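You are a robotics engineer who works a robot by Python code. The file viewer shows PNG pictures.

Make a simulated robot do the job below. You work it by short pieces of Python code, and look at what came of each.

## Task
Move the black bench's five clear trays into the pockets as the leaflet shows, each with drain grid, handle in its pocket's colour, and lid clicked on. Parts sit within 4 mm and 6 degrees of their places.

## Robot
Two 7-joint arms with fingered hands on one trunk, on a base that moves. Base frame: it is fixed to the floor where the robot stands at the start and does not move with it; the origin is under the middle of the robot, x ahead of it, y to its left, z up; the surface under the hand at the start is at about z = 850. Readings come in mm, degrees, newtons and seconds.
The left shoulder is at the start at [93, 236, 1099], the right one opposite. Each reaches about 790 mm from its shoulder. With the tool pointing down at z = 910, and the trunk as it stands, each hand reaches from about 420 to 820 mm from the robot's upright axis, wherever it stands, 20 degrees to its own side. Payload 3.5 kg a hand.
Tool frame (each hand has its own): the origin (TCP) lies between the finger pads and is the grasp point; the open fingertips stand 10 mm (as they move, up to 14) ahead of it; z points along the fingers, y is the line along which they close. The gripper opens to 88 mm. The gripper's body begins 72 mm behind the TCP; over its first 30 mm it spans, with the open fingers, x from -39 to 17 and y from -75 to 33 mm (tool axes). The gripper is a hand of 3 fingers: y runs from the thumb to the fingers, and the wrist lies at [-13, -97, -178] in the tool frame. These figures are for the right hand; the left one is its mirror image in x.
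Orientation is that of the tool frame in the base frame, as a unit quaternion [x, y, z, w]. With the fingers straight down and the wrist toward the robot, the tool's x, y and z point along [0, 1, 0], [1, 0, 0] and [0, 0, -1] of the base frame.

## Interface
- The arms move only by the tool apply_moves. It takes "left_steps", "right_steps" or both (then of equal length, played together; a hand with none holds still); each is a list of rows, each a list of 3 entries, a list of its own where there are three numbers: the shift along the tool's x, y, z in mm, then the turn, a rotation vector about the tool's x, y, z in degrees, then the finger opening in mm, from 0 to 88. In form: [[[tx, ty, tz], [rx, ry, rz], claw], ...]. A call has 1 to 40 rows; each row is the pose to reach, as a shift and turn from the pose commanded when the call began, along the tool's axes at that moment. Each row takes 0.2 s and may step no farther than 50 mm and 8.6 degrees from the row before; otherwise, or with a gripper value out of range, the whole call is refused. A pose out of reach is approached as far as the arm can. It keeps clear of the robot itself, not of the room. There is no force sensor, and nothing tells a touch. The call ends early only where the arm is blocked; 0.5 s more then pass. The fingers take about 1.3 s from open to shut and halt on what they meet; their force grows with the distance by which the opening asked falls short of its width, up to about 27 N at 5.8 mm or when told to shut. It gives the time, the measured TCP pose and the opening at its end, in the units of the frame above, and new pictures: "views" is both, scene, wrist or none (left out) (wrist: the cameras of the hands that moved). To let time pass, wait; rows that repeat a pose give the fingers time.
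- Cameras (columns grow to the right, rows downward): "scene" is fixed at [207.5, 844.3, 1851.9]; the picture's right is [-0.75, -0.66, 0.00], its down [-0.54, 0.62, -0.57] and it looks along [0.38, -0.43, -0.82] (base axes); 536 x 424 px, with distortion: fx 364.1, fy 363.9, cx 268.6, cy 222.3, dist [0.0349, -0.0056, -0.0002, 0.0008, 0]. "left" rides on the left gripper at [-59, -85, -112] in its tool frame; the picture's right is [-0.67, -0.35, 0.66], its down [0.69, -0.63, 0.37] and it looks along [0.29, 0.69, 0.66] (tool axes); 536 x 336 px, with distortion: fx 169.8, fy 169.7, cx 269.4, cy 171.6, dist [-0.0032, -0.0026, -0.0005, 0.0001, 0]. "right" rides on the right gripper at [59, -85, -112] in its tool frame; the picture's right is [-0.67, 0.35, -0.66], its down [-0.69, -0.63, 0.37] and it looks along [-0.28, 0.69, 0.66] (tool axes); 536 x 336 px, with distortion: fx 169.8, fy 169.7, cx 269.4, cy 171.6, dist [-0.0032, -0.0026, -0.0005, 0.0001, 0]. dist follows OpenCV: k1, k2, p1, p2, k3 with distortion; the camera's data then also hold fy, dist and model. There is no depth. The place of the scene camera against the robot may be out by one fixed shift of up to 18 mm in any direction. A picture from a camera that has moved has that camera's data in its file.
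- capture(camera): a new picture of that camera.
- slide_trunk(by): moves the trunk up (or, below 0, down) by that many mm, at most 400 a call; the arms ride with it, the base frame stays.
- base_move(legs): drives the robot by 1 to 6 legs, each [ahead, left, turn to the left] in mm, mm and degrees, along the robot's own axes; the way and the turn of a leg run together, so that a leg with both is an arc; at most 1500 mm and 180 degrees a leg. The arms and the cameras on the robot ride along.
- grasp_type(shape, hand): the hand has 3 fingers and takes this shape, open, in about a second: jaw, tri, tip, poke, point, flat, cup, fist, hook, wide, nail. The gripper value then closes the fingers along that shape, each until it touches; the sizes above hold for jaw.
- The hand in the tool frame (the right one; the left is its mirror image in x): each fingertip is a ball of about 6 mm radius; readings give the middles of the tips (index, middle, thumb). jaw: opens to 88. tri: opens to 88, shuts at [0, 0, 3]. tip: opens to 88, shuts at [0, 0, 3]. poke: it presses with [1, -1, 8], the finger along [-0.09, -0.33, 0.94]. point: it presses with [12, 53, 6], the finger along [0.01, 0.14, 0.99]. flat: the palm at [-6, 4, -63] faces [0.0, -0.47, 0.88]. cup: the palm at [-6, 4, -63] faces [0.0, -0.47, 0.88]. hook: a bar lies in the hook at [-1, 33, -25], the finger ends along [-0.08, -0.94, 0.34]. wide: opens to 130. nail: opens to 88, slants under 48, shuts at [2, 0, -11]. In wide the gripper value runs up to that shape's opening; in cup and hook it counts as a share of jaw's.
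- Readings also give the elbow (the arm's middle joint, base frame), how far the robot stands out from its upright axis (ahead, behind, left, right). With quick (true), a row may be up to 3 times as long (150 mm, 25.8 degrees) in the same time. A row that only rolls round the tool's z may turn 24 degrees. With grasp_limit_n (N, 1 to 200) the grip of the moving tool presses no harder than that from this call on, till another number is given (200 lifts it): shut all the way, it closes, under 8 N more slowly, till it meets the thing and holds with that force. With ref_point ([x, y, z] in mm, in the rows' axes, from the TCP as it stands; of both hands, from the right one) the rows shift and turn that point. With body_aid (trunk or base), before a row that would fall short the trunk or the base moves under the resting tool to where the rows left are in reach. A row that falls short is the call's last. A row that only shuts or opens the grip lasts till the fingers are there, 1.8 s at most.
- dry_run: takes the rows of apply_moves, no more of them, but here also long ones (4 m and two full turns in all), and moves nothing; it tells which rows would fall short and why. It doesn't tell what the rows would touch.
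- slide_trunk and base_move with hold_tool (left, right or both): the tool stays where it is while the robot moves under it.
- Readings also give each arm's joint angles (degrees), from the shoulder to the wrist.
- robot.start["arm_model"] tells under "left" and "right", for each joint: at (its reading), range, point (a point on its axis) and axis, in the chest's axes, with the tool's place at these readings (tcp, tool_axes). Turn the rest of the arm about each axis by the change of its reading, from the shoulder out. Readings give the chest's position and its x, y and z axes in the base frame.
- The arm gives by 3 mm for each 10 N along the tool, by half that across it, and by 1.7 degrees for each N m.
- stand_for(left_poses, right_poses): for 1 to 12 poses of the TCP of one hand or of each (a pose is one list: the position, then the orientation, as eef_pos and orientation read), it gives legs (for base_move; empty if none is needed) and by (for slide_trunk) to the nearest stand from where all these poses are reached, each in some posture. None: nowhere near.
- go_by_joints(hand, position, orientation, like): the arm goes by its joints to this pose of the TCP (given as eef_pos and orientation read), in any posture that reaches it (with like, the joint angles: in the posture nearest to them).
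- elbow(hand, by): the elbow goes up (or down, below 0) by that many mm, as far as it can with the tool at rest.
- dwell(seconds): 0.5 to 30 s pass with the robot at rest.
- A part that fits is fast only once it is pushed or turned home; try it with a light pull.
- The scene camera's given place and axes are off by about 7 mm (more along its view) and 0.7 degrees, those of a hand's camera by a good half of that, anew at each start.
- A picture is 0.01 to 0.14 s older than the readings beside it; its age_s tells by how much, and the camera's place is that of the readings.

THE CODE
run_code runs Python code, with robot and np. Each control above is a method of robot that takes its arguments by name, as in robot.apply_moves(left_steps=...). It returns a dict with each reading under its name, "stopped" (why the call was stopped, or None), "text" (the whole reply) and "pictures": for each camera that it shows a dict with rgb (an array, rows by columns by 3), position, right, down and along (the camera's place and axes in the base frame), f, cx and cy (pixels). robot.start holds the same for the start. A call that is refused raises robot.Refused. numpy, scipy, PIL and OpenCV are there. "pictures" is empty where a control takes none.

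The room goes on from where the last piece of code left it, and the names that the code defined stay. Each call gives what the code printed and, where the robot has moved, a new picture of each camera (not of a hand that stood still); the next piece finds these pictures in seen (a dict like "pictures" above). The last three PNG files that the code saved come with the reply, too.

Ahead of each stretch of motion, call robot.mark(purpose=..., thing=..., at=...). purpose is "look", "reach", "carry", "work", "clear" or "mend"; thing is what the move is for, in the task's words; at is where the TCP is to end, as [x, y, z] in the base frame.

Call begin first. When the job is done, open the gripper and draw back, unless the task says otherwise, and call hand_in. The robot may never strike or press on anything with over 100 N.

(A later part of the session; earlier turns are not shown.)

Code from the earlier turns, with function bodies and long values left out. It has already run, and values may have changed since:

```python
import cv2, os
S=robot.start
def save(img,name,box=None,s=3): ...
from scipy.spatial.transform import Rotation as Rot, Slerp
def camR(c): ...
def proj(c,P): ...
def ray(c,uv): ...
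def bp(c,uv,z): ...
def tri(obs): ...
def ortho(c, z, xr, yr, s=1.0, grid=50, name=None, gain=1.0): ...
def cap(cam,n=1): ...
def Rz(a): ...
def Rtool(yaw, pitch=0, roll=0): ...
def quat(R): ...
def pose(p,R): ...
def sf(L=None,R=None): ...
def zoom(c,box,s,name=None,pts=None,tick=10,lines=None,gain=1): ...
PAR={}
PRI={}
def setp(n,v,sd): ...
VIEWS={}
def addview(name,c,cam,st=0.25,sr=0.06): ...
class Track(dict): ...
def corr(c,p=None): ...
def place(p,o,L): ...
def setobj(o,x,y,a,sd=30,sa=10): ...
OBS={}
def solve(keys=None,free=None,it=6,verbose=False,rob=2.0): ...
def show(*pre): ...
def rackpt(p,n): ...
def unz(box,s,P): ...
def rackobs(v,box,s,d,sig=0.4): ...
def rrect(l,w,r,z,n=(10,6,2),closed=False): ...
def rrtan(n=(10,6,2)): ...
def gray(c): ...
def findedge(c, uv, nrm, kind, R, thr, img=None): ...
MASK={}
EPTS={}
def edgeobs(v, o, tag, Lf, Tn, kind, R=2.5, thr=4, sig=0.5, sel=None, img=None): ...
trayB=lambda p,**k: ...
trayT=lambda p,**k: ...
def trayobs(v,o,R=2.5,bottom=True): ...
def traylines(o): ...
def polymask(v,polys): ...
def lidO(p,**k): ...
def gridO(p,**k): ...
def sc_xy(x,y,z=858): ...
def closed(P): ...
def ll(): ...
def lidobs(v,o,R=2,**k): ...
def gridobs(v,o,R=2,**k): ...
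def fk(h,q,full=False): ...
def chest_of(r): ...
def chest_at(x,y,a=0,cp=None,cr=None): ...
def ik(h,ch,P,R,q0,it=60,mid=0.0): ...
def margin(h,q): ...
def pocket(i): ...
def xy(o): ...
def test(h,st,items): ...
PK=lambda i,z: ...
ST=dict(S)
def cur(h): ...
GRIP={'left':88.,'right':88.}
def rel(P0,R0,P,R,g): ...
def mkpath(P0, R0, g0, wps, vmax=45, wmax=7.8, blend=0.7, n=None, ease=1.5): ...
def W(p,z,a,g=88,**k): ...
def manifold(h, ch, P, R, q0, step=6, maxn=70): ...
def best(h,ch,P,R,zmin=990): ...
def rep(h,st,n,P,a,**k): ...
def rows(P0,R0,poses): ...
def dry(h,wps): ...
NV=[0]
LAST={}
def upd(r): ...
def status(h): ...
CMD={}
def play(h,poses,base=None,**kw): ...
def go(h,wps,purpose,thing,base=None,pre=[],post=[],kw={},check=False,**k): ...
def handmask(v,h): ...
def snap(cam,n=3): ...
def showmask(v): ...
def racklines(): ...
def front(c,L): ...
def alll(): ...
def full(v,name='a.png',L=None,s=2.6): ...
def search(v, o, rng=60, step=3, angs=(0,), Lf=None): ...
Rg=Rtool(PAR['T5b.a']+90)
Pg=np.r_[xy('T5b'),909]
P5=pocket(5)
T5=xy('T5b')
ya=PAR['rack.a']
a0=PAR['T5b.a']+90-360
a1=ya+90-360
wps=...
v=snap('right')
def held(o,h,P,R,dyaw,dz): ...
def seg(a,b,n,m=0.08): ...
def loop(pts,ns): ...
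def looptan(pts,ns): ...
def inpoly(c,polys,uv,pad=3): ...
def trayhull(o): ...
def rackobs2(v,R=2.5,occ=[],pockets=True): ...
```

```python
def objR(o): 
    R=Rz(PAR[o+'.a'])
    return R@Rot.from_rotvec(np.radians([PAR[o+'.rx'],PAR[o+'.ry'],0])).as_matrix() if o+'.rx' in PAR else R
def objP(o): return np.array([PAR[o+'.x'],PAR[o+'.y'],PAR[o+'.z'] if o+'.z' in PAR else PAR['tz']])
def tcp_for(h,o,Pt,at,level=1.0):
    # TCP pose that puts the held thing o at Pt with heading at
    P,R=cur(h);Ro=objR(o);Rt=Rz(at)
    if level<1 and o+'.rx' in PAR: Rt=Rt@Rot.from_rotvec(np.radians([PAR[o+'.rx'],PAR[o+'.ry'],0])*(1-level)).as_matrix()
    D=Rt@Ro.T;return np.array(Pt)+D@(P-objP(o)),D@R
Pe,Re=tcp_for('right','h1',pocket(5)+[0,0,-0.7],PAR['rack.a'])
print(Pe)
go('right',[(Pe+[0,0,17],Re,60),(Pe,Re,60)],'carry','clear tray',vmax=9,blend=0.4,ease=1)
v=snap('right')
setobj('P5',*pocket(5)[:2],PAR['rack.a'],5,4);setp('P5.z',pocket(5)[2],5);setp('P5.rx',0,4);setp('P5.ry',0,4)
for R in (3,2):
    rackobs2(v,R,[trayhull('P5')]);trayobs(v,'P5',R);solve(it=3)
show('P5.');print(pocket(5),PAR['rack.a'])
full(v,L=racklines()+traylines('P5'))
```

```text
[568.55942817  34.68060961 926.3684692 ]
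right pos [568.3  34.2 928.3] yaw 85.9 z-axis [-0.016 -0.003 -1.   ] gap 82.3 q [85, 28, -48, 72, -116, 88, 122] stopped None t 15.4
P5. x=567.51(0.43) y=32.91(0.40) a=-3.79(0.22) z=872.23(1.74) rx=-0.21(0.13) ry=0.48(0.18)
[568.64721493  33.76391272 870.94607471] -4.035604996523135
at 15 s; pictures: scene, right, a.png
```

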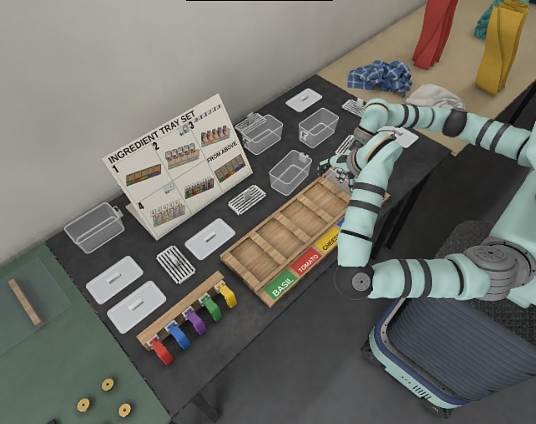

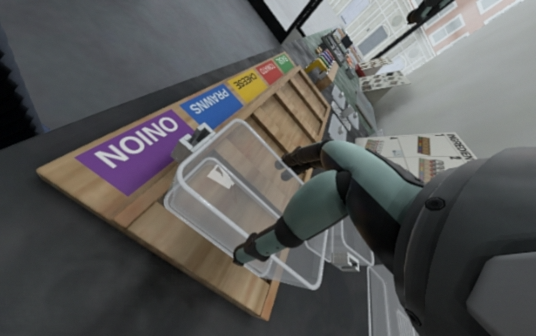

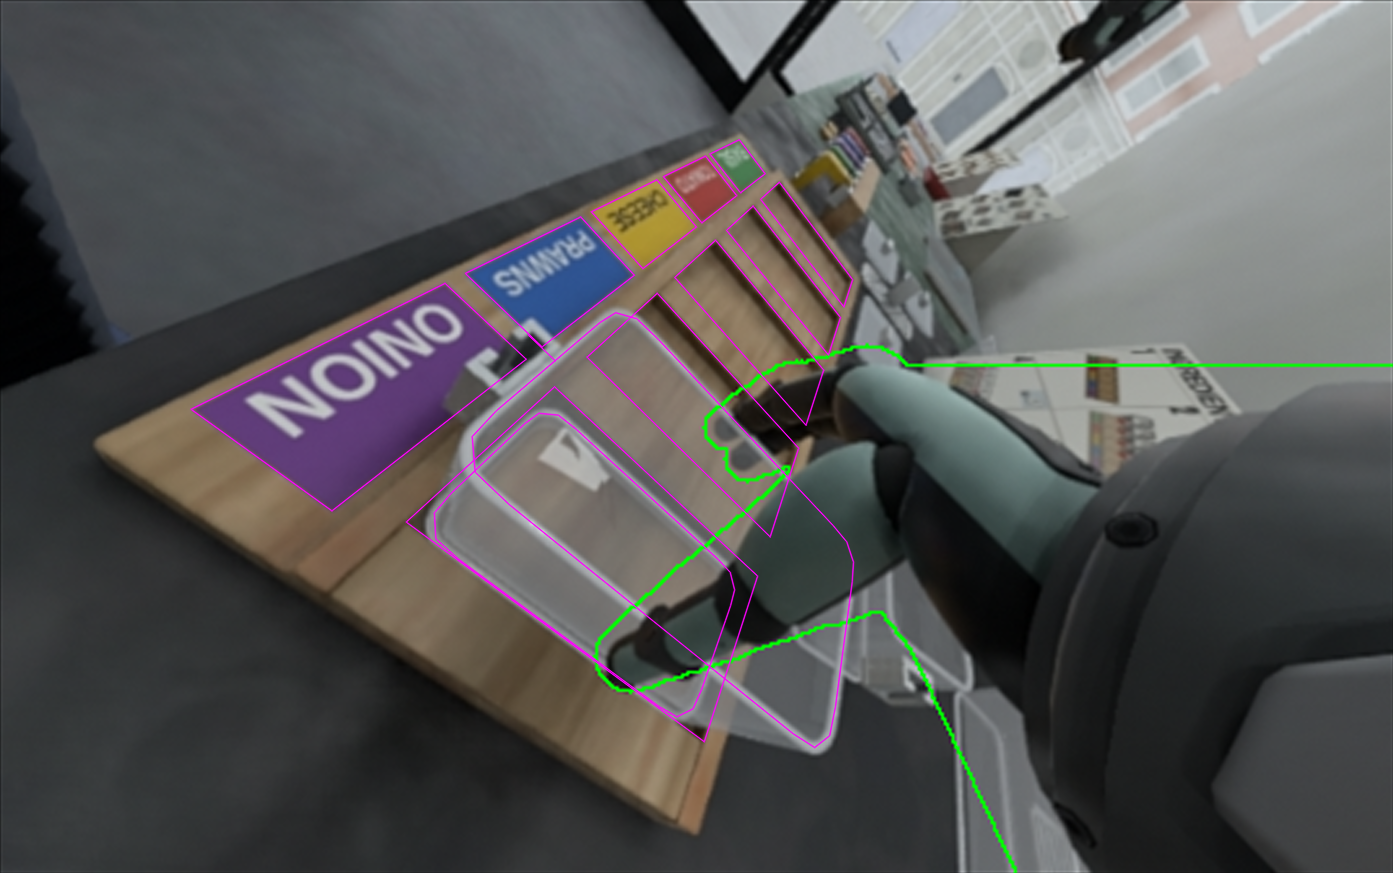

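```python
P,R=cur('right')
go('right',[(P+[0,0,45],R,106),W((555,-30),1050,70,106)],'clear','clear tray',pre=[(P,R,104)],check=True)
TR=['T1','T2','T3','T4','P5']
v=snap('right')
def newtray(o,o2):
    setobj(o2,PAR[o+'.x'],PAR[o+'.y'],PAR[o+'.a'],5,4);setp(o2+'.z',PAR[o+'.z'],3)
newtray('P5','Q5');TR[-1]='Q5'
for R_ in (3,2):
    rackobs2(v,R_,[trayhull('Q5')]);trayobs(v,'Q5',R_);solve(it=3)
show('Q5.','right.','tz');print(pocket(5),PAR['rack.a'])
full(v)
q0=np.array(ST['right_joint angles']);ch=chest_of(ST)
Pp=np.array([520,-230,1060.])
for q,pts in manifold('right',ch,Pp,Rtool(0),[90,50,-50,90,118,-110,90],step=14,maxn=8): print(q.round(),pts[3].round())
```

```text
right pos [ 556.1  -30.4 1047.4] yaw 70.1 z-axis [ 0.     0.002 -1.   ] gap 104.1 q [90, 42, -41, 87, -120, 98, 142] stopped None t 18.3
Q5. x=568.41(0.47) y=33.41(0.50) a=-3.89(0.26) z=872.05(1.57)
right. t0=-1.73(1.01) r0=-0.14(0.10) t1=0.54(0.61) r1=0.18(0.08) t2=-5.05(1.00) r2=0.21(0.11)
tz =854.53(1.52)
[568.6991041   33.89167049 871.08076784] -3.9936358864734047
[ 146.   82. -122.  118.  105.  -66.   82.] [ 223. -443. 1286.]
[ 139.   84. -112.  118.  105.  -71.   83.] [ 229. -452. 1269.]
[ 131.   85. -102.  118.  106.  -76.   85.] [ 235. -459. 1252.]
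[122.  85. -92. 118. 106. -81.  86.] [ 240. -465. 1236.]
[114.  85. -82. 118. 106. -86.  87.] [ 246. -469. 1220.]
[106.  84. -71. 118. 107. -91.  88.] [ 253. -472. 1203.]
[ 98.  83. -61. 118. 107. -96.  90.] [ 260. -473. 1184.]
[  91.   80.  -52.  117.  108. -102.   91.] [ 268. -473. 1164.]
[  84.   77.  -42.  117.  109. -109.   93.] [ 277. -471. 1142.]
[  78.   72.  -34.  117.  110. -117.   95.] [ 288. -466. 1117.]
[  74.   67.  -26.  116.  111. -125.   98.] [ 299. -457. 1092.]
[  71.   62.  -20.  116.  113. -135.  102.] [ 309. -444. 1067.]
[  69.   56.  -15.  116.  116. -145.  106.] [ 319. -429. 1046.]
[  67.   52.  -11.  116.  121. -155.  112.] [ 326. -415. 1029.]
[  67.   48.   -8.  116.  127. -165.  118.] [ 331. -404. 1018.]
[  67.   47.   -7.  116.  134. -174.  126.] [ 333. -398. 1013.]
[ 67.  46.  -7. 116. 142. 178. 134.] [ 334. -396. 1012.]
at 18 s; pictures: scene, right, a.png
```

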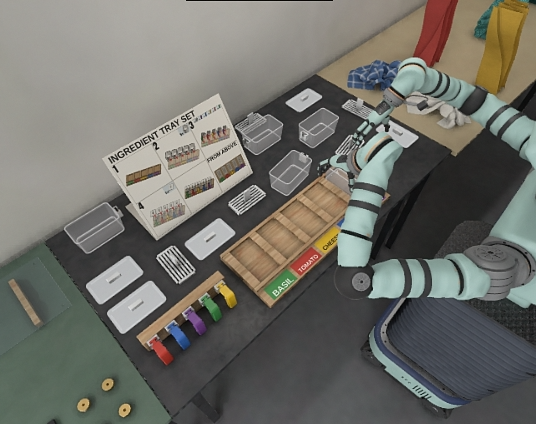

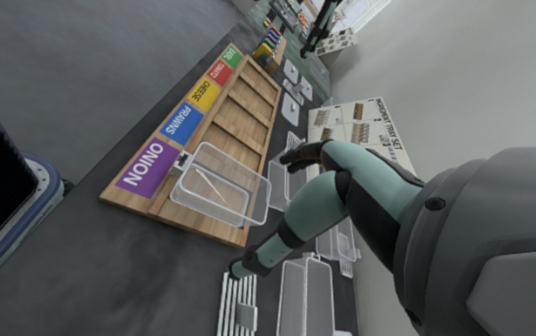

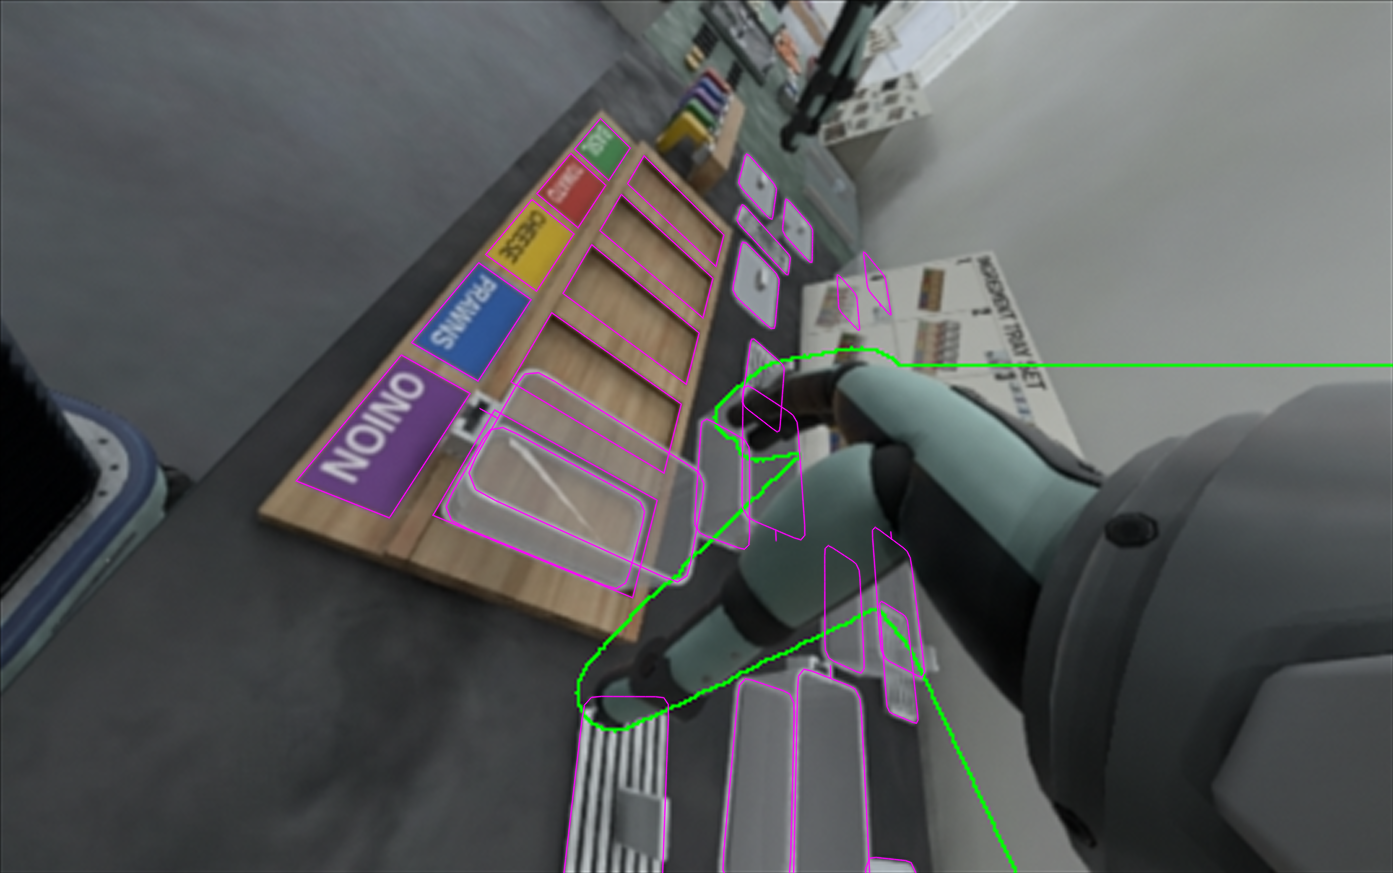

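```python
def jsim(h,q0,q1,n=11):
    cp,cr=chest_of(ST)
    for t in np.linspace(0,1,n):
        q=np.array(q0)*(1-t)+np.array(q1)*t;p,r,pts,_=fk(h,q,True);P=cp+cr@p;R=cr@r
        print(round(t,1),P.round(),'z-axis',R[:,2].round(2),'cam',(P+R@[59,-85,-112]).round(),'wrist',(cp+cr@pts[5]).round())
jsim('right',q0,[106,84,-71,118,107,-91,88])
T2=xy('T2');P2=pocket(2)
print(dry('left',[W(T2,1000,3),W(T2,909,3),W(T2,975,3),W(P2,975,-94),W(P2,926,-94)]))
```

```text
0.0 [ 551.  -29. 1052.] z-axis [ 0.01 -0.   -1.  ] cam [ 466.  -89. 1163.] wrist [ 529. -125. 1229.]
0.1 [ 529.    5. 1088.] z-axis [ 0.07  0.25 -0.97] cam [ 454.  -97. 1173.] wrist [ 519. -134. 1236.]
0.2 [ 508.   31. 1137.] z-axis [ 0.08  0.51 -0.86] cam [ 442.  -98. 1185.] wrist [ 509. -143. 1242.]
0.3 [ 499.   43. 1193.] z-axis [ 0.1   0.72 -0.68] cam [ 433.  -94. 1202.] wrist [ 498. -153. 1245.]
0.4 [ 511.   37. 1244.] z-axis [ 0.17  0.85 -0.49] cam [ 429.  -90. 1223.] wrist [ 488. -164. 1248.]
0.5 [ 542.   15. 1274.] z-axis [ 0.31  0.88 -0.37] cam [ 434.  -88. 1243.] wrist [ 478. -176. 1249.]
0.6 [ 581.  -22. 1274.] z-axis [ 0.47  0.8  -0.37] cam [ 447.  -92. 1254.] wrist [ 467. -188. 1249.]
0.7 [ 611.  -70. 1239.] z-axis [ 0.57  0.65 -0.5 ] cam [ 463. -103. 1250.] wrist [ 457. -201. 1248.]
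0.8 [ 615. -123. 1180.] z-axis [ 0.53  0.44 -0.72] cam [ 471. -120. 1231.] wrist [ 446. -214. 1246.]
0.9 [ 583. -178. 1114.] z-axis [ 0.33  0.22 -0.92] cam [ 462. -143. 1201.] wrist [ 434. -227. 1243.]
1.0 [ 519. -229. 1062.] z-axis [ 0.   -0.01 -1.  ] cam [ 433. -170. 1173.] wrist [ 422. -241. 1240.]
every row is in reach
at 18 s; pictures: scene
```

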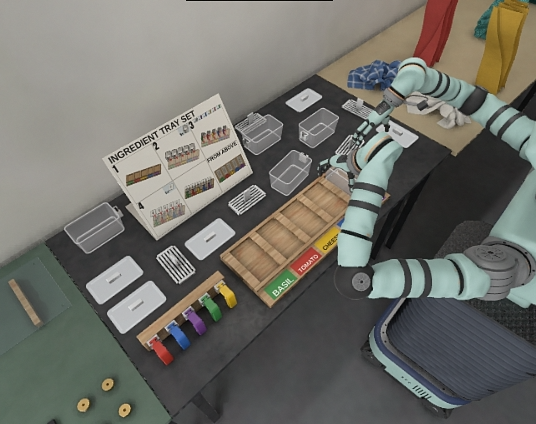

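```python
robot.mark(purpose='clear',thing='clear tray',at=[520.,-230.,1080.])
try:
    r=upd(robot.go_by_joints(hand='right',position=[520,-230,1080],orientation=quat(Rtool(0)),like=[106,84,-71,118,107,-91,88]));status('right')
    ok=True
except robot.Refused as e: print(e);ok=False
if ok:
    robot.mark(purpose='reach',thing='clear tray',at=[*map(float,T2),950.])
    upd(robot.grasp_type(shape='wide',hand='left'));GRIP['left']=130
    go('left',[W(T2+[-25,10],990,PAR['T2.a']-90,115),W(T2,950,PAR['T2.a']-90,112)],'reach','clear tray',check=True)
    v=snap('left');full(v)
```

```text
right pos [ 519.7 -231.1 1079.3] yaw 0.2 z-axis [ 0.001 -0.001 -1.   ] gap 104.0 q [108, 84, -69, 116, 111, -94, 88] stopped None t 22.4
left pos [734.8 139.7 951.6] yaw 3.6 z-axis [ 0.003  0.003 -1.   ] gap 112.2 q [85, 29, -36, 56, 66, -94, 64] stopped None t 26.2
at 26 s; pictures: scene, right, left, a.png
```

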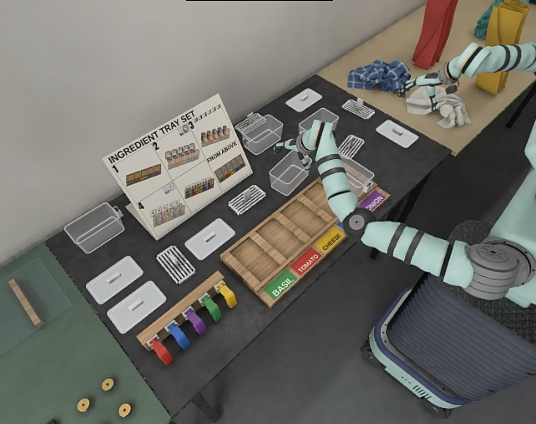

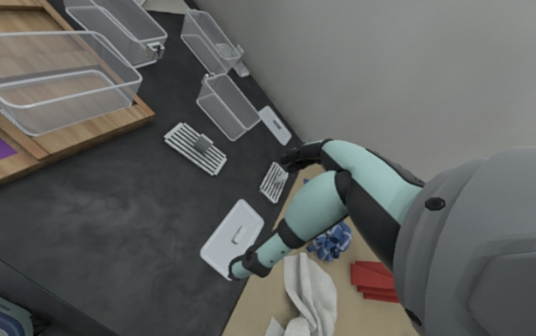

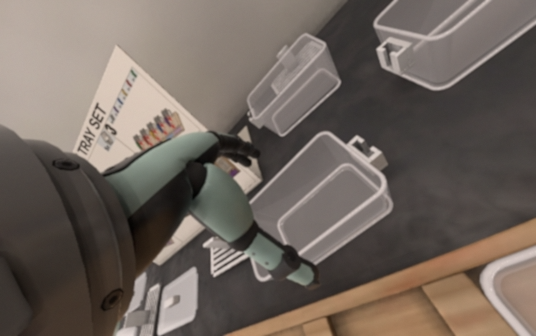

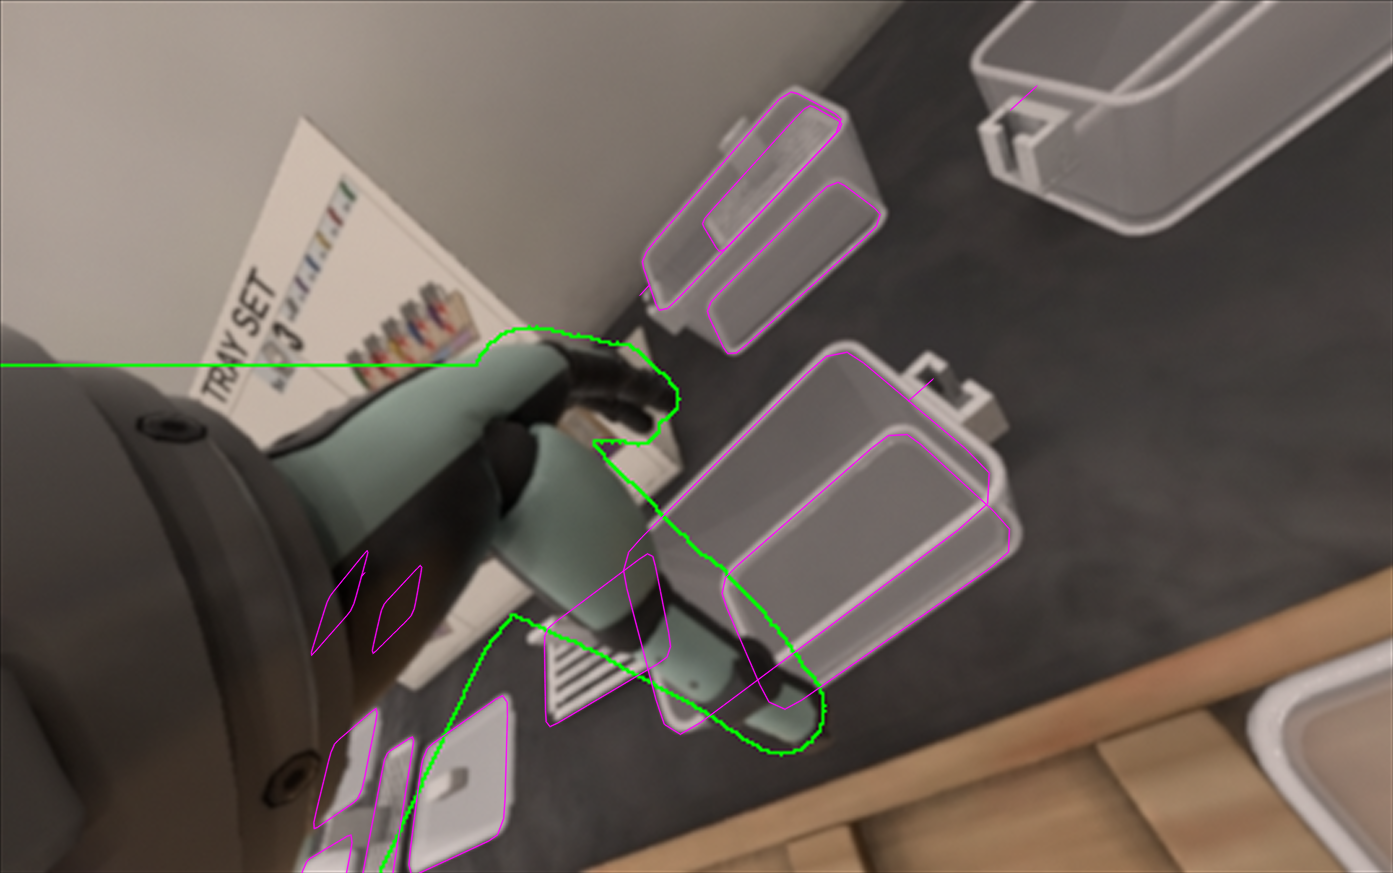

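```python
VIEWS['r0']['tool']=(np.array(S['right_eef_pos']),Rot.from_quat(S['right_orientation']).as_matrix());VIEWS['l0']['tool']=(np.array(S['left_eef_pos']),Rot.from_quat(S['left_orientation']).as_matrix())
for n,c in VIEWS.items():
    if 'tool' in c:
        P,R=c['tool'];print(n,(R.T@(c['position']-P)).round(2),np.degrees(Rot.from_matrix(R.T@camR(c).T).as_rotvec()).round(2))
        for i in range(3): PRI[f'{n}.t{i}']=(0,0.7);PRI[f'{n}.r{i}']=(0,0.15)
addview.__defaults__=(0.7,0.15)
vl=v;vr=snap('right');vs=snap('scene')
m=np.zeros((424,536),np.uint8);cv2.fillPoly(m,[np.int32([(272,135),(310,118),(338,122),(350,180),(375,212),(480,240),(536,235),(536,310),(470,295),(345,240),(315,175),(272,152)])],1);MASK[vs]=m>0
for R_ in (4,3,2):
    for o in ('T2','T3','T4'): trayobs(vl,o,R_)
    lidobs(vl,'L3',R_)
    for o in ('T4','Q5'): trayobs(vr,o,min(R_,3))
    lidobs(vr,'L5',R_);gridobs(vr,'G4',2);gridobs(vr,'G5',2);rackobs2(vs,1.5,[trayhull('Q5')])
    solve(it=3)
show('scene.','left.','right.',*[n+'.' for n in VIEWS if n[0]!='s'],'rack.','K.','tz','T.','T2.')
full(vl)
zoom(corr(vl),(90,40,220,160),8,'b.png',tick=0);
```

```text
l0 [ -58.96  -85.56 -112.8 ] [ -41.53  -46.89 -130.75]
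r0 [  58.24  -84.46 -112.36] [-41.47  46.87 130.88]
r1 [  58.98  -85.1  -113.61] [-41.7   46.85 130.78]
r3 [  58.25  -84.28 -114.06] [-41.37  46.78 130.85]
r4 [  58.73  -84.07 -113.34] [-41.64  46.83 130.84]
r5 [  60.41  -86.72 -113.64] [-41.51  46.83 130.76]
r6 [  59.82  -87.12 -112.97] [-41.37  47.   130.72]
r7 [  59.03  -86.47 -113.85] [-41.56  46.88 130.68]
l8 [ -59.09  -85.23 -111.71] [ -41.55  -46.98 -130.79]
scene. t0=-0.00(2.67) r0=0.35(0.06) t1=-4.91(1.84) r1=0.36(0.10) t2=1.02(2.99) r2=0.02(0.12)
left. t0=0.13(1.22) r0=0.09(0.14) t1=3.75(0.92) r1=0.21(0.12) t2=1.47(1.16) r2=-0.08(0.14)
right. t0=-1.66(1.04) r0=0.13(0.11) t1=-0.27(0.67) r1=0.05(0.09) t2=-5.08(1.03) r2=0.02(0.11)
l0. t0=0.27(0.58) r0=0.10(0.11) t1=-0.74(0.56) r1=0.06(0.11) t2=0.28(0.58) r2=-0.02(0.11)
r0. t0=-0.10(0.51) r0=-0.08(0.07) t1=0.19(0.47) r1=0.04(0.08) t2=-1.42(0.46) r2=0.00(0.07)
r1. t0=0.25(0.50) r0=0.09(0.10) t1=-0.42(0.51) r1=0.20(0.10) t2=0.25(0.46) r2=0.11(0.10)
r3. t0=-0.78(0.49) r0=-0.03(0.09) t1=0.08(0.49) r1=-0.13(0.10) t2=0.56(0.45) r2=0.04(0.10)
r4. t0=0.00(-1.00) r0=0.00(-1.00) t1=0.00(-1.00) r1=0.00(-1.00) t2=0.00(-1.00) r2=0.00(-1.00)
r5. t0=0.37(0.53) r0=-0.01(0.08) t1=0.70(0.48) r1=-0.09(0.09) t2=0.18(0.45) r2=0.02(0.10)
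r6. t0=0.54(0.51) r0=0.01(0.08) t1=0.15(0.47) r1=-0.11(0.09) t2=-0.07(0.45) r2=-0.13(0.10)
r7. t0=-0.47(0.53) r0=0.07(0.07) t1=-0.53(0.47) r1=0.07(0.09) t2=-0.04(0.45) r2=-0.08(0.08)
l8. t0=-0.27(0.57) r0=-0.09(0.11) t1=0.94(0.56) r1=-0.04(0.11) t2=-0.20(0.58) r2=0.01(0.11)
r9. t0=0.09(0.54) r0=-0.03(0.08) t1=-0.19(0.52) r1=0.03(0.09) t2=0.26(0.48) r2=0.04(0.09)
rack. x=586.26(0.97) y=252.55(0.85) a=-4.37(0.15)
K. pitch=109.53(0.25) pw=82.18(0.25) pl=142.13(0.36) t=16.92(0.34) h=25.79(0.30) lb=-89.10(0.24) lf=-134.42(0.32) lw=97.35(0.27) bk=82.63(0.59) hw=287.72(0.72) fr=-138.99(0.49) fw=82.00(-1.00)
tz =853.73(1.54)
T. lb=134.66(0.32) wb=75.40(0.20) lt=143.94(0.33) wt=84.56(0.22) H=68.97(0.18) rb=11.86(0.32) rt=11.49(0.27)
T2. x=738.34(0.88) y=138.90(0.87) a=93.34(0.19)
at 26 s; pictures: a.png, b.png
```

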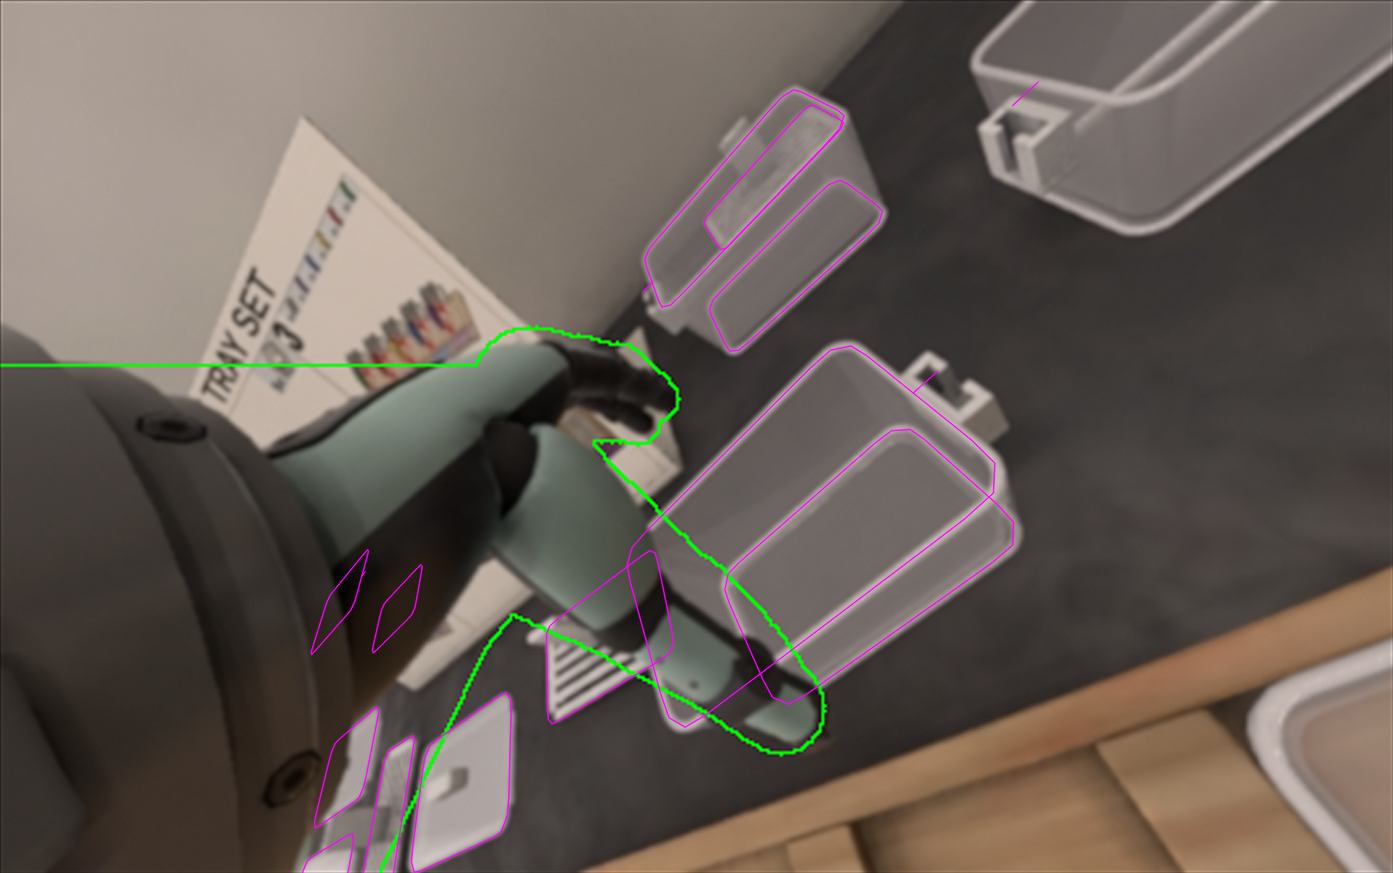

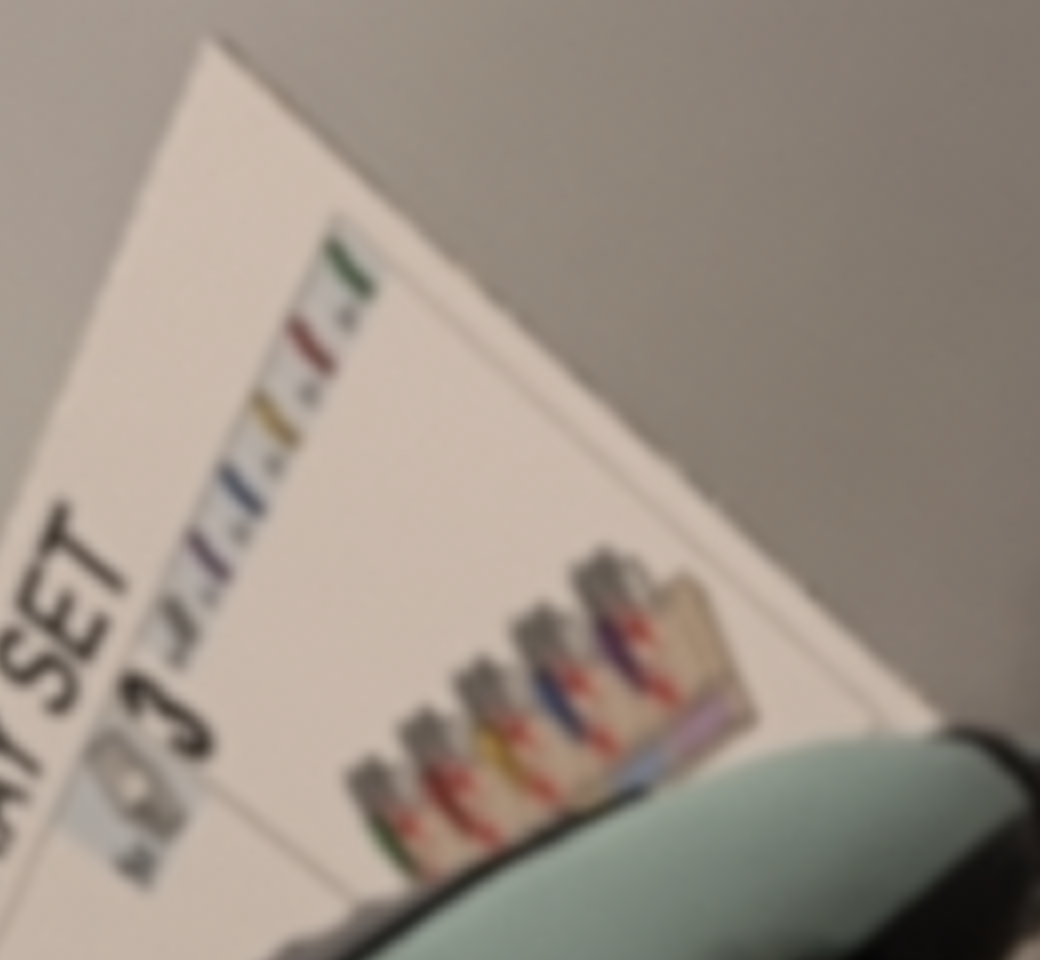

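```python
MOUNT={'right':(np.array([59,-85.2,-112.4]),Rot.from_rotvec(np.radians([-41.52,46.86,130.78])).as_matrix()),'left':(np.array([-59,-85.2,-112.4]),Rot.from_rotvec(np.radians([-41.52,-46.86,-130.78])).as_matrix())}
FRESH={'left':vl,'right':vr}
def toolof(v,p=None):
    p=PAR if p is None else p
    c=VIEWS[v];t=np.array([p[f'{v}.t{i}'] for i in range(3)]);r=np.array([p[f'{v}.r{i}'] for i in range(3)])
    R0=camR(c);Rc=(cv2.Rodrigues(np.radians(r))[0]@R0).T;pos=c['position']+R0.T@t
    m,Rm=MOUNT[c['cam']];R=Rc@Rm.T;return pos-R@m,R
def reading(h): return np.array(ST[h+'_eef_pos'],float),Rot.from_quat(ST[h+'_orientation']).as_matrix()
def cur(h): return toolof(FRESH[h]) if FRESH.get(h) else reading(h)
def upd(r):
    FRESH.clear()
    for k,v in r.items():
        if k not in ('pictures','text'): ST[k]=v
    return r
def toolobs(v):
    P=VIEWS[v]['tool'][0];OBS[(v,'tool')]=lambda p:(toolof(v,p)[0]-P)/1.0
def snap(cam,n=3):
    NV[0]+=1;name=f'{cam[0]}{NV[0]}';c=cap(cam,n if cam!='scene' else 2);addview(name,c,cam)
    if cam!='scene':
        VIEWS[name]['tool']=reading(cam);VIEWS[name]['tips']=np.array(ST[cam+'_fingertips']);FRESH[cam]=name;handmask(name,cam);toolobs(name)
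    LAST[cam]=name;return name
for n,c in VIEWS.items():
    if 'tool' in c: toolobs(n)
solve(it=2);print(cur('left')[0],xy('T2'))
Rg=Rtool(PAR['T2.a']-90);Pg=np.r_[xy('T2'),909]
go('left',[(Pg+[0,0,25],Rg,110),(Pg,Rg,106)],'reach','clear tray',post=[(Pg,Rg,60)],kw=dict(grasp_limit_n=14),vmax=25)
print(ST['left_fingertips'])
tips=np.array(ST['left_fingertips']);assert 90<tips[0,1]-tips[2,1]<102
P2=pocket(2);T2=xy('T2');a0=PAR['T2.a']-90;a1=PAR['rack.a']-90
wps=[W(T2,975,a0,60),W((T2+P2[:2])/2,985,(a0+a1)/2,60),W(P2,970,a1,60),W(P2,948,a1,60)]
go('left',wps,'carry','clear tray',check=True,base=CMD['left'])
v=snap('left')
held('h2','left',*cur('left'),90,PAR['tz']-909)
print(search(v,'h2',8,1,(0,)))
for R_ in (5,4,3,2):
    rackobs2(v,R_,[trayhull('h2'),trayhull('Q5')]);trayobs(v,'h2',R_);trayobs(v,'Q5',2);solve(it=2)
show('left.',v+'.','rack.','tz','h2.');print(pocket(2))
full(v,L=racklines()+traylines('h2')+traylines('Q5'))
```

```text
[734.50466632 140.01472027 951.02663359] [738.67181894 139.14688733]
left pos [738.8 138.9 911.1] yaw 3.6 z-axis [-0.004 -0.002 -1.   ] gap 81.6 q [83, 28, -37, 53, 62, -88, 62] stopped None t 28.7
[[-5.6, 51.3, 0.7], [9.1, 47.0, 3.0], [0.1, -49.6, 0.8]]
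left pos [595.  363.  949.7] yaw -94.2 z-axis [-0.006 -0.002 -1.   ] gap 81.6 q [74, 52, -16, 45, 146, -145, -28] stopped None t 32.5
(np.float64(6.141024110071603), array([8., 4., 0.]), 0)
left. t0=-0.95(1.03) r0=0.04(0.10) t1=3.88(0.68) r1=0.18(0.10) t2=1.76(1.02) r2=-0.11(0.10)
l11. t0=-0.41(0.52) r0=-0.03(0.09) t1=0.28(0.55) r1=0.01(0.10) t2=-0.24(0.48) r2=0.00(0.10)
rack. x=586.85(0.42) y=253.67(0.40) a=-4.40(0.07)
tz =853.46(1.44)
h2. x=602.45(0.53) y=363.00(0.55) a=-4.92(0.16) z=891.79(1.46) rx=1.89(0.13) ry=-6.23(0.20)
[595.28019058 363.17080442 870.33574685]
at 32 s; pictures: scene, left, a.png
```

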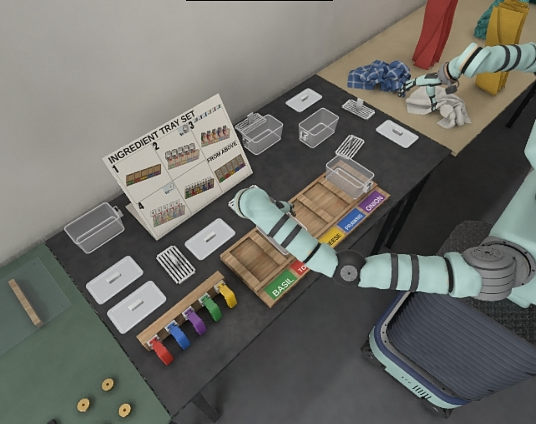

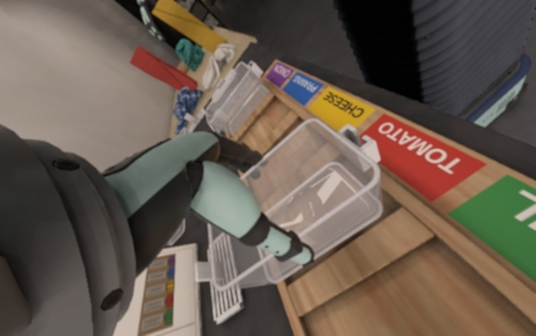

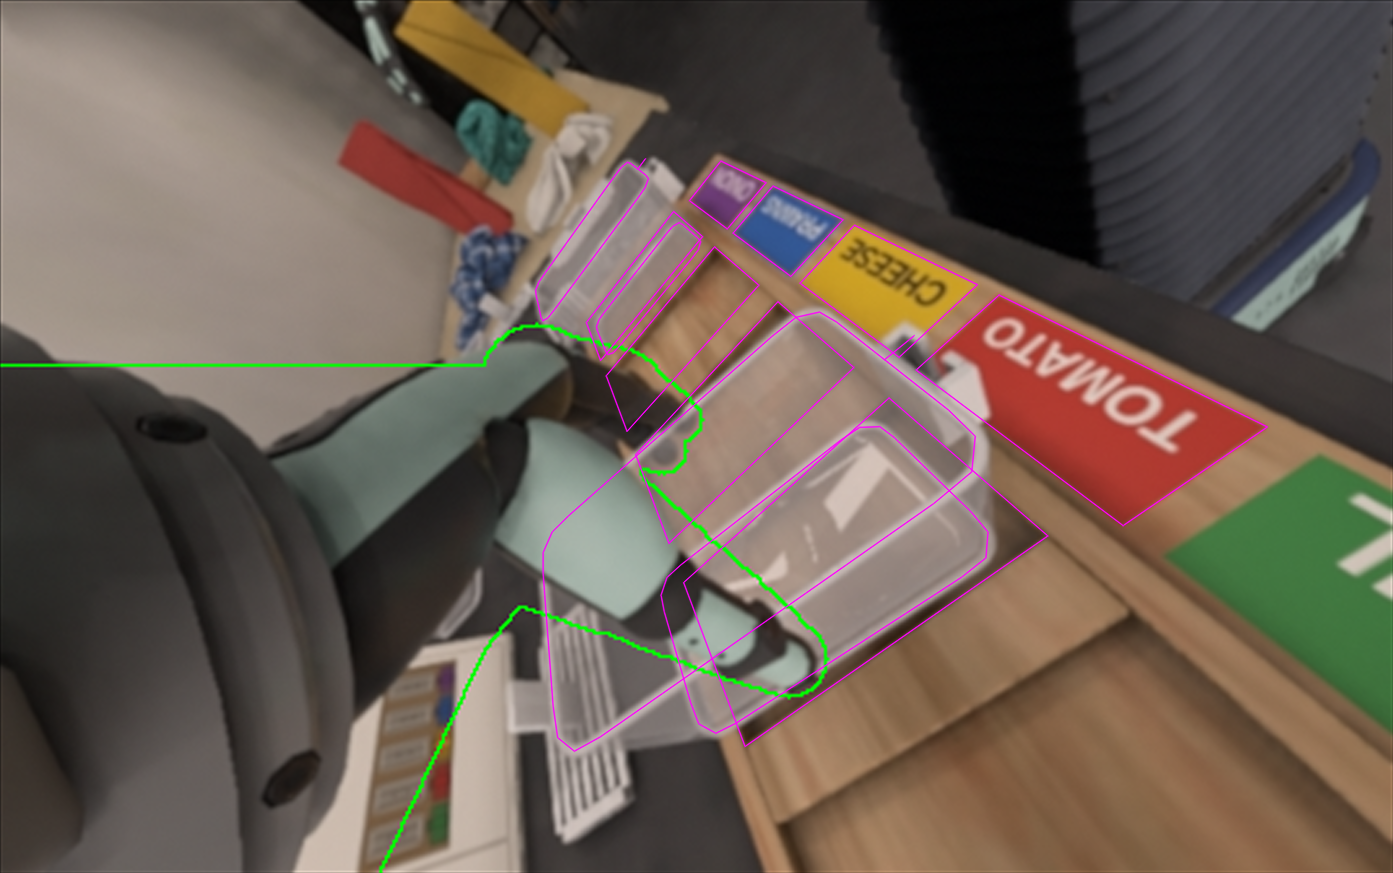

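```python
for R_ in (4,3,2):
    trayobs(v,'h2',R_);solve(it=3,free=lambda n:n.startswith('h2'))
show('h2.')
for k in [(v,'h2','top'),(v,'h2','bot')]: print(OBS[k](PAR).round(1))
zoom(corr(v),(200,100,410,300),6,'a.png',tick=0,pts=np.vstack([EPTS[(v,'h2','top')],EPTS[(v,'h2','bot')]]));
zoom(corr(v),(200,100,410,300),6,'b.png',tick=0,lines=traylines('h2'));
```

```text
h2. x=602.45(0.12) y=362.99(0.15) a=-4.92(0.14) z=891.79(0.18) rx=1.90(0.11) ry=-6.24(0.16)
[ 0.2 -0.   0.  -0.4 -0.1 -0.8  0.9  0.5  1.6  0.9  0.1  0.3  0.1 -0.7
  0.5 -0.3 -0.4  1.6  0.4 -0.2 -0.1 -0.1 -0.1 -0.1 -0.  -0.2  0.4]
[-0.7 -0.7 -0.7 -0.6 -0.8 -0.7 -0.4 -0.6 -0.4 -0.2  0.2 -0.9 -0.7 -0.6
 -0.4 -0.4 -0.5 -0.5 -0.5 -0.2 -1.  -0.4  0.3  0.2  0.4  0.5  0.6  0.2
 -0.5]
at 32 s; pictures: a.png, b.png
```

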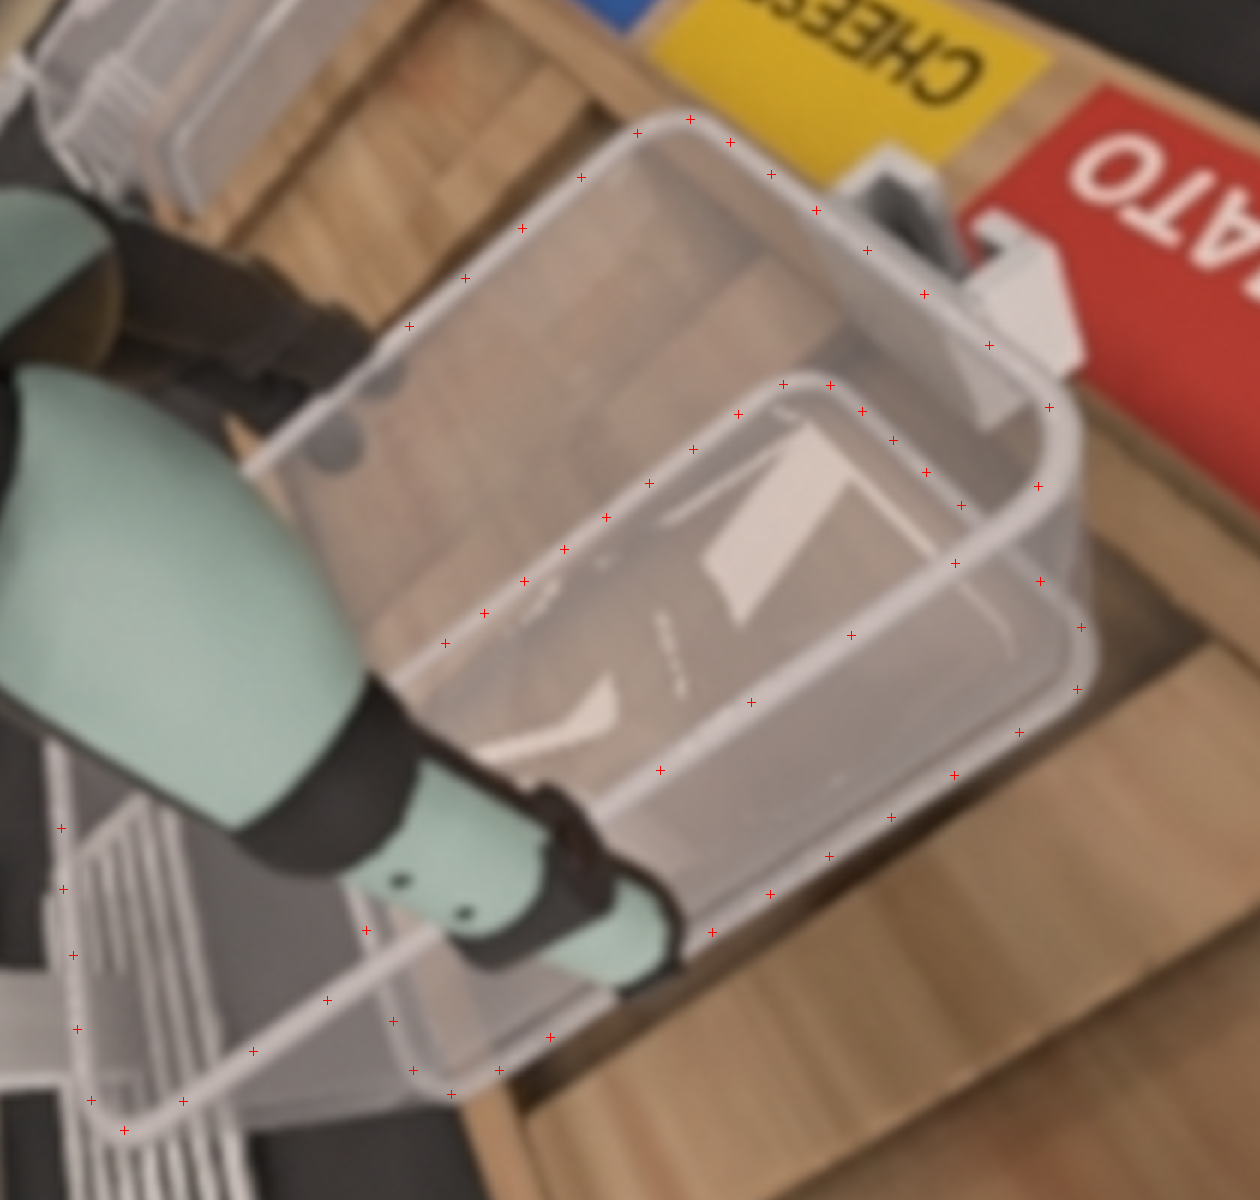

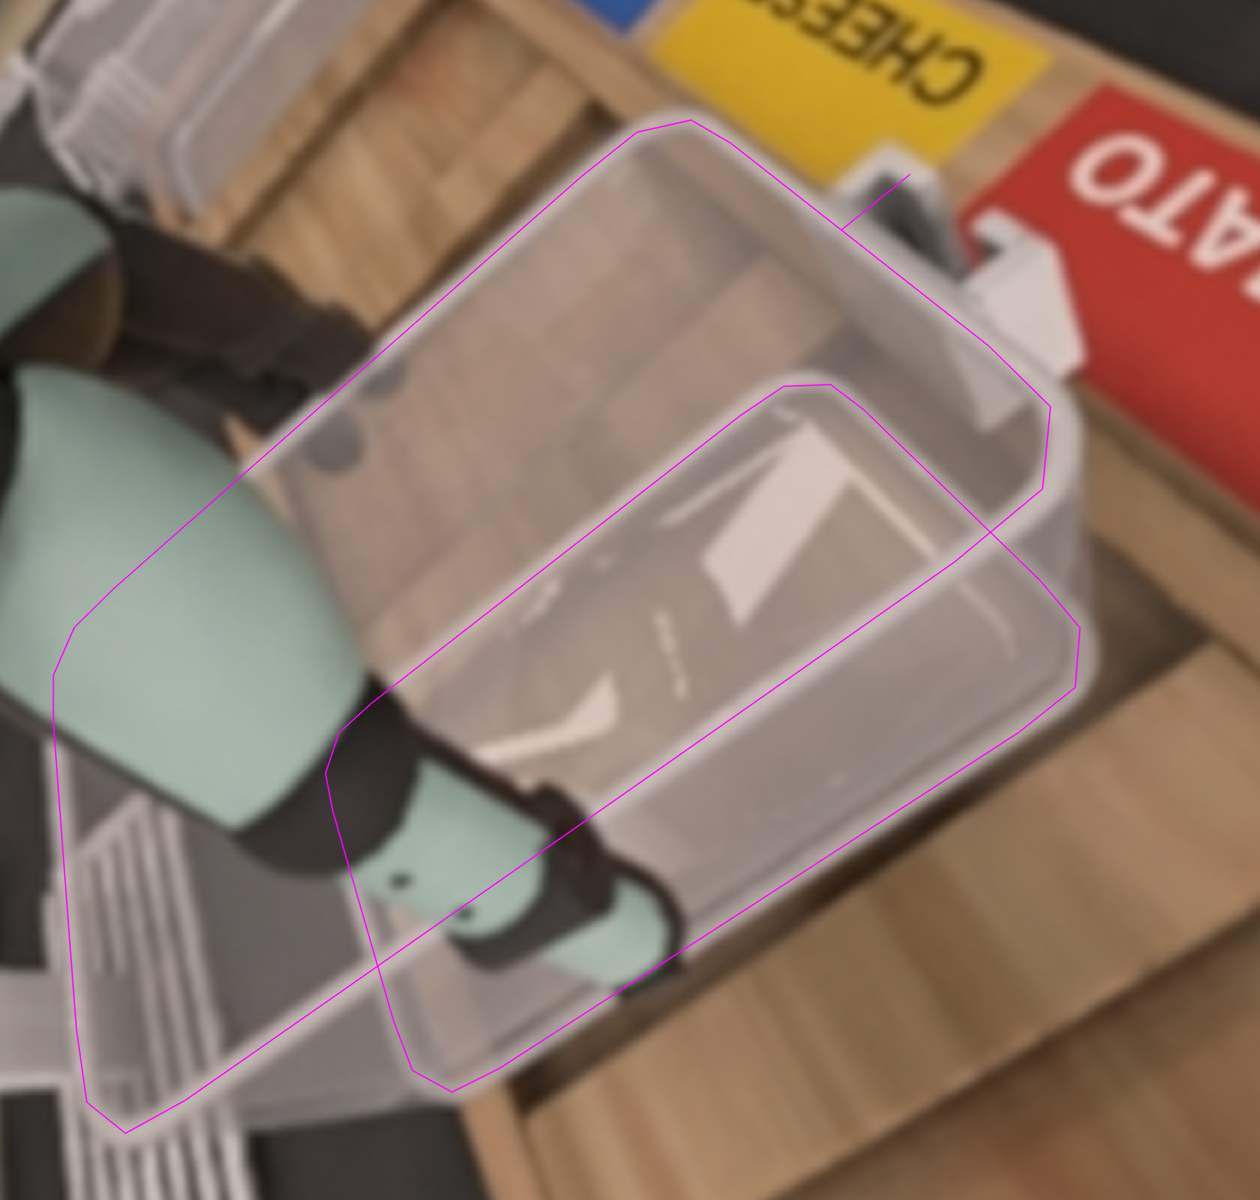

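```python
def carried(o,o2,h,P0,R0):
    # where thing o has gone with the tool since the tool stood at P0,R0
    P,R=cur(h);D=R@R0.T;Po=P+D@(objP(o)-P0);Ro=D@objR(o)
    a=np.degrees(np.arctan2(Ro[1,0],Ro[0,0]));rv=np.degrees(Rot.from_matrix(Rz(-a)@Ro).as_rotvec())
    setobj(o2,Po[0],Po[1],a,5,4);setp(o2+'.z',Po[2],5);setp(o2+'.rx',rv[0],5);setp(o2+'.ry',rv[1],5)
P0_,R0_=cur('left')
Pe,Re=tcp_for('left','h2',pocket(2)+[0,0,13],PAR['rack.a'])
go('left',[(Pe,Re,60)],'carry','clear tray',vmax=9,wmax=3,ease=1)
v=snap('left');carried('h2','h2b','left',P0_,R0_)
for R_ in (5,4,3,2):
    rackobs2(v,R_,[trayhull('h2b'),trayhull('Q5')]);trayobs(v,'h2b',R_);solve(it=2)
show('h2b.');print(pocket(2))
full(v,L=racklines()+traylines('h2b')+traylines('Q5'))
```

```text
left pos [593.1 363.8 941.9] yaw -93.8 z-axis [-0.115 -0.022 -0.993] gap 81.6 q [80, 50, -21, 31, 151, -152, -27] stopped None t 34.5
h2b. x=595.41(0.47) y=363.23(0.48) a=-5.18(0.16) z=883.15(1.40) rx=0.31(0.14) ry=-0.14(0.21)
[595.28969565 363.42368451 870.32682516]
at 35 s; pictures: scene, left, a.png
```

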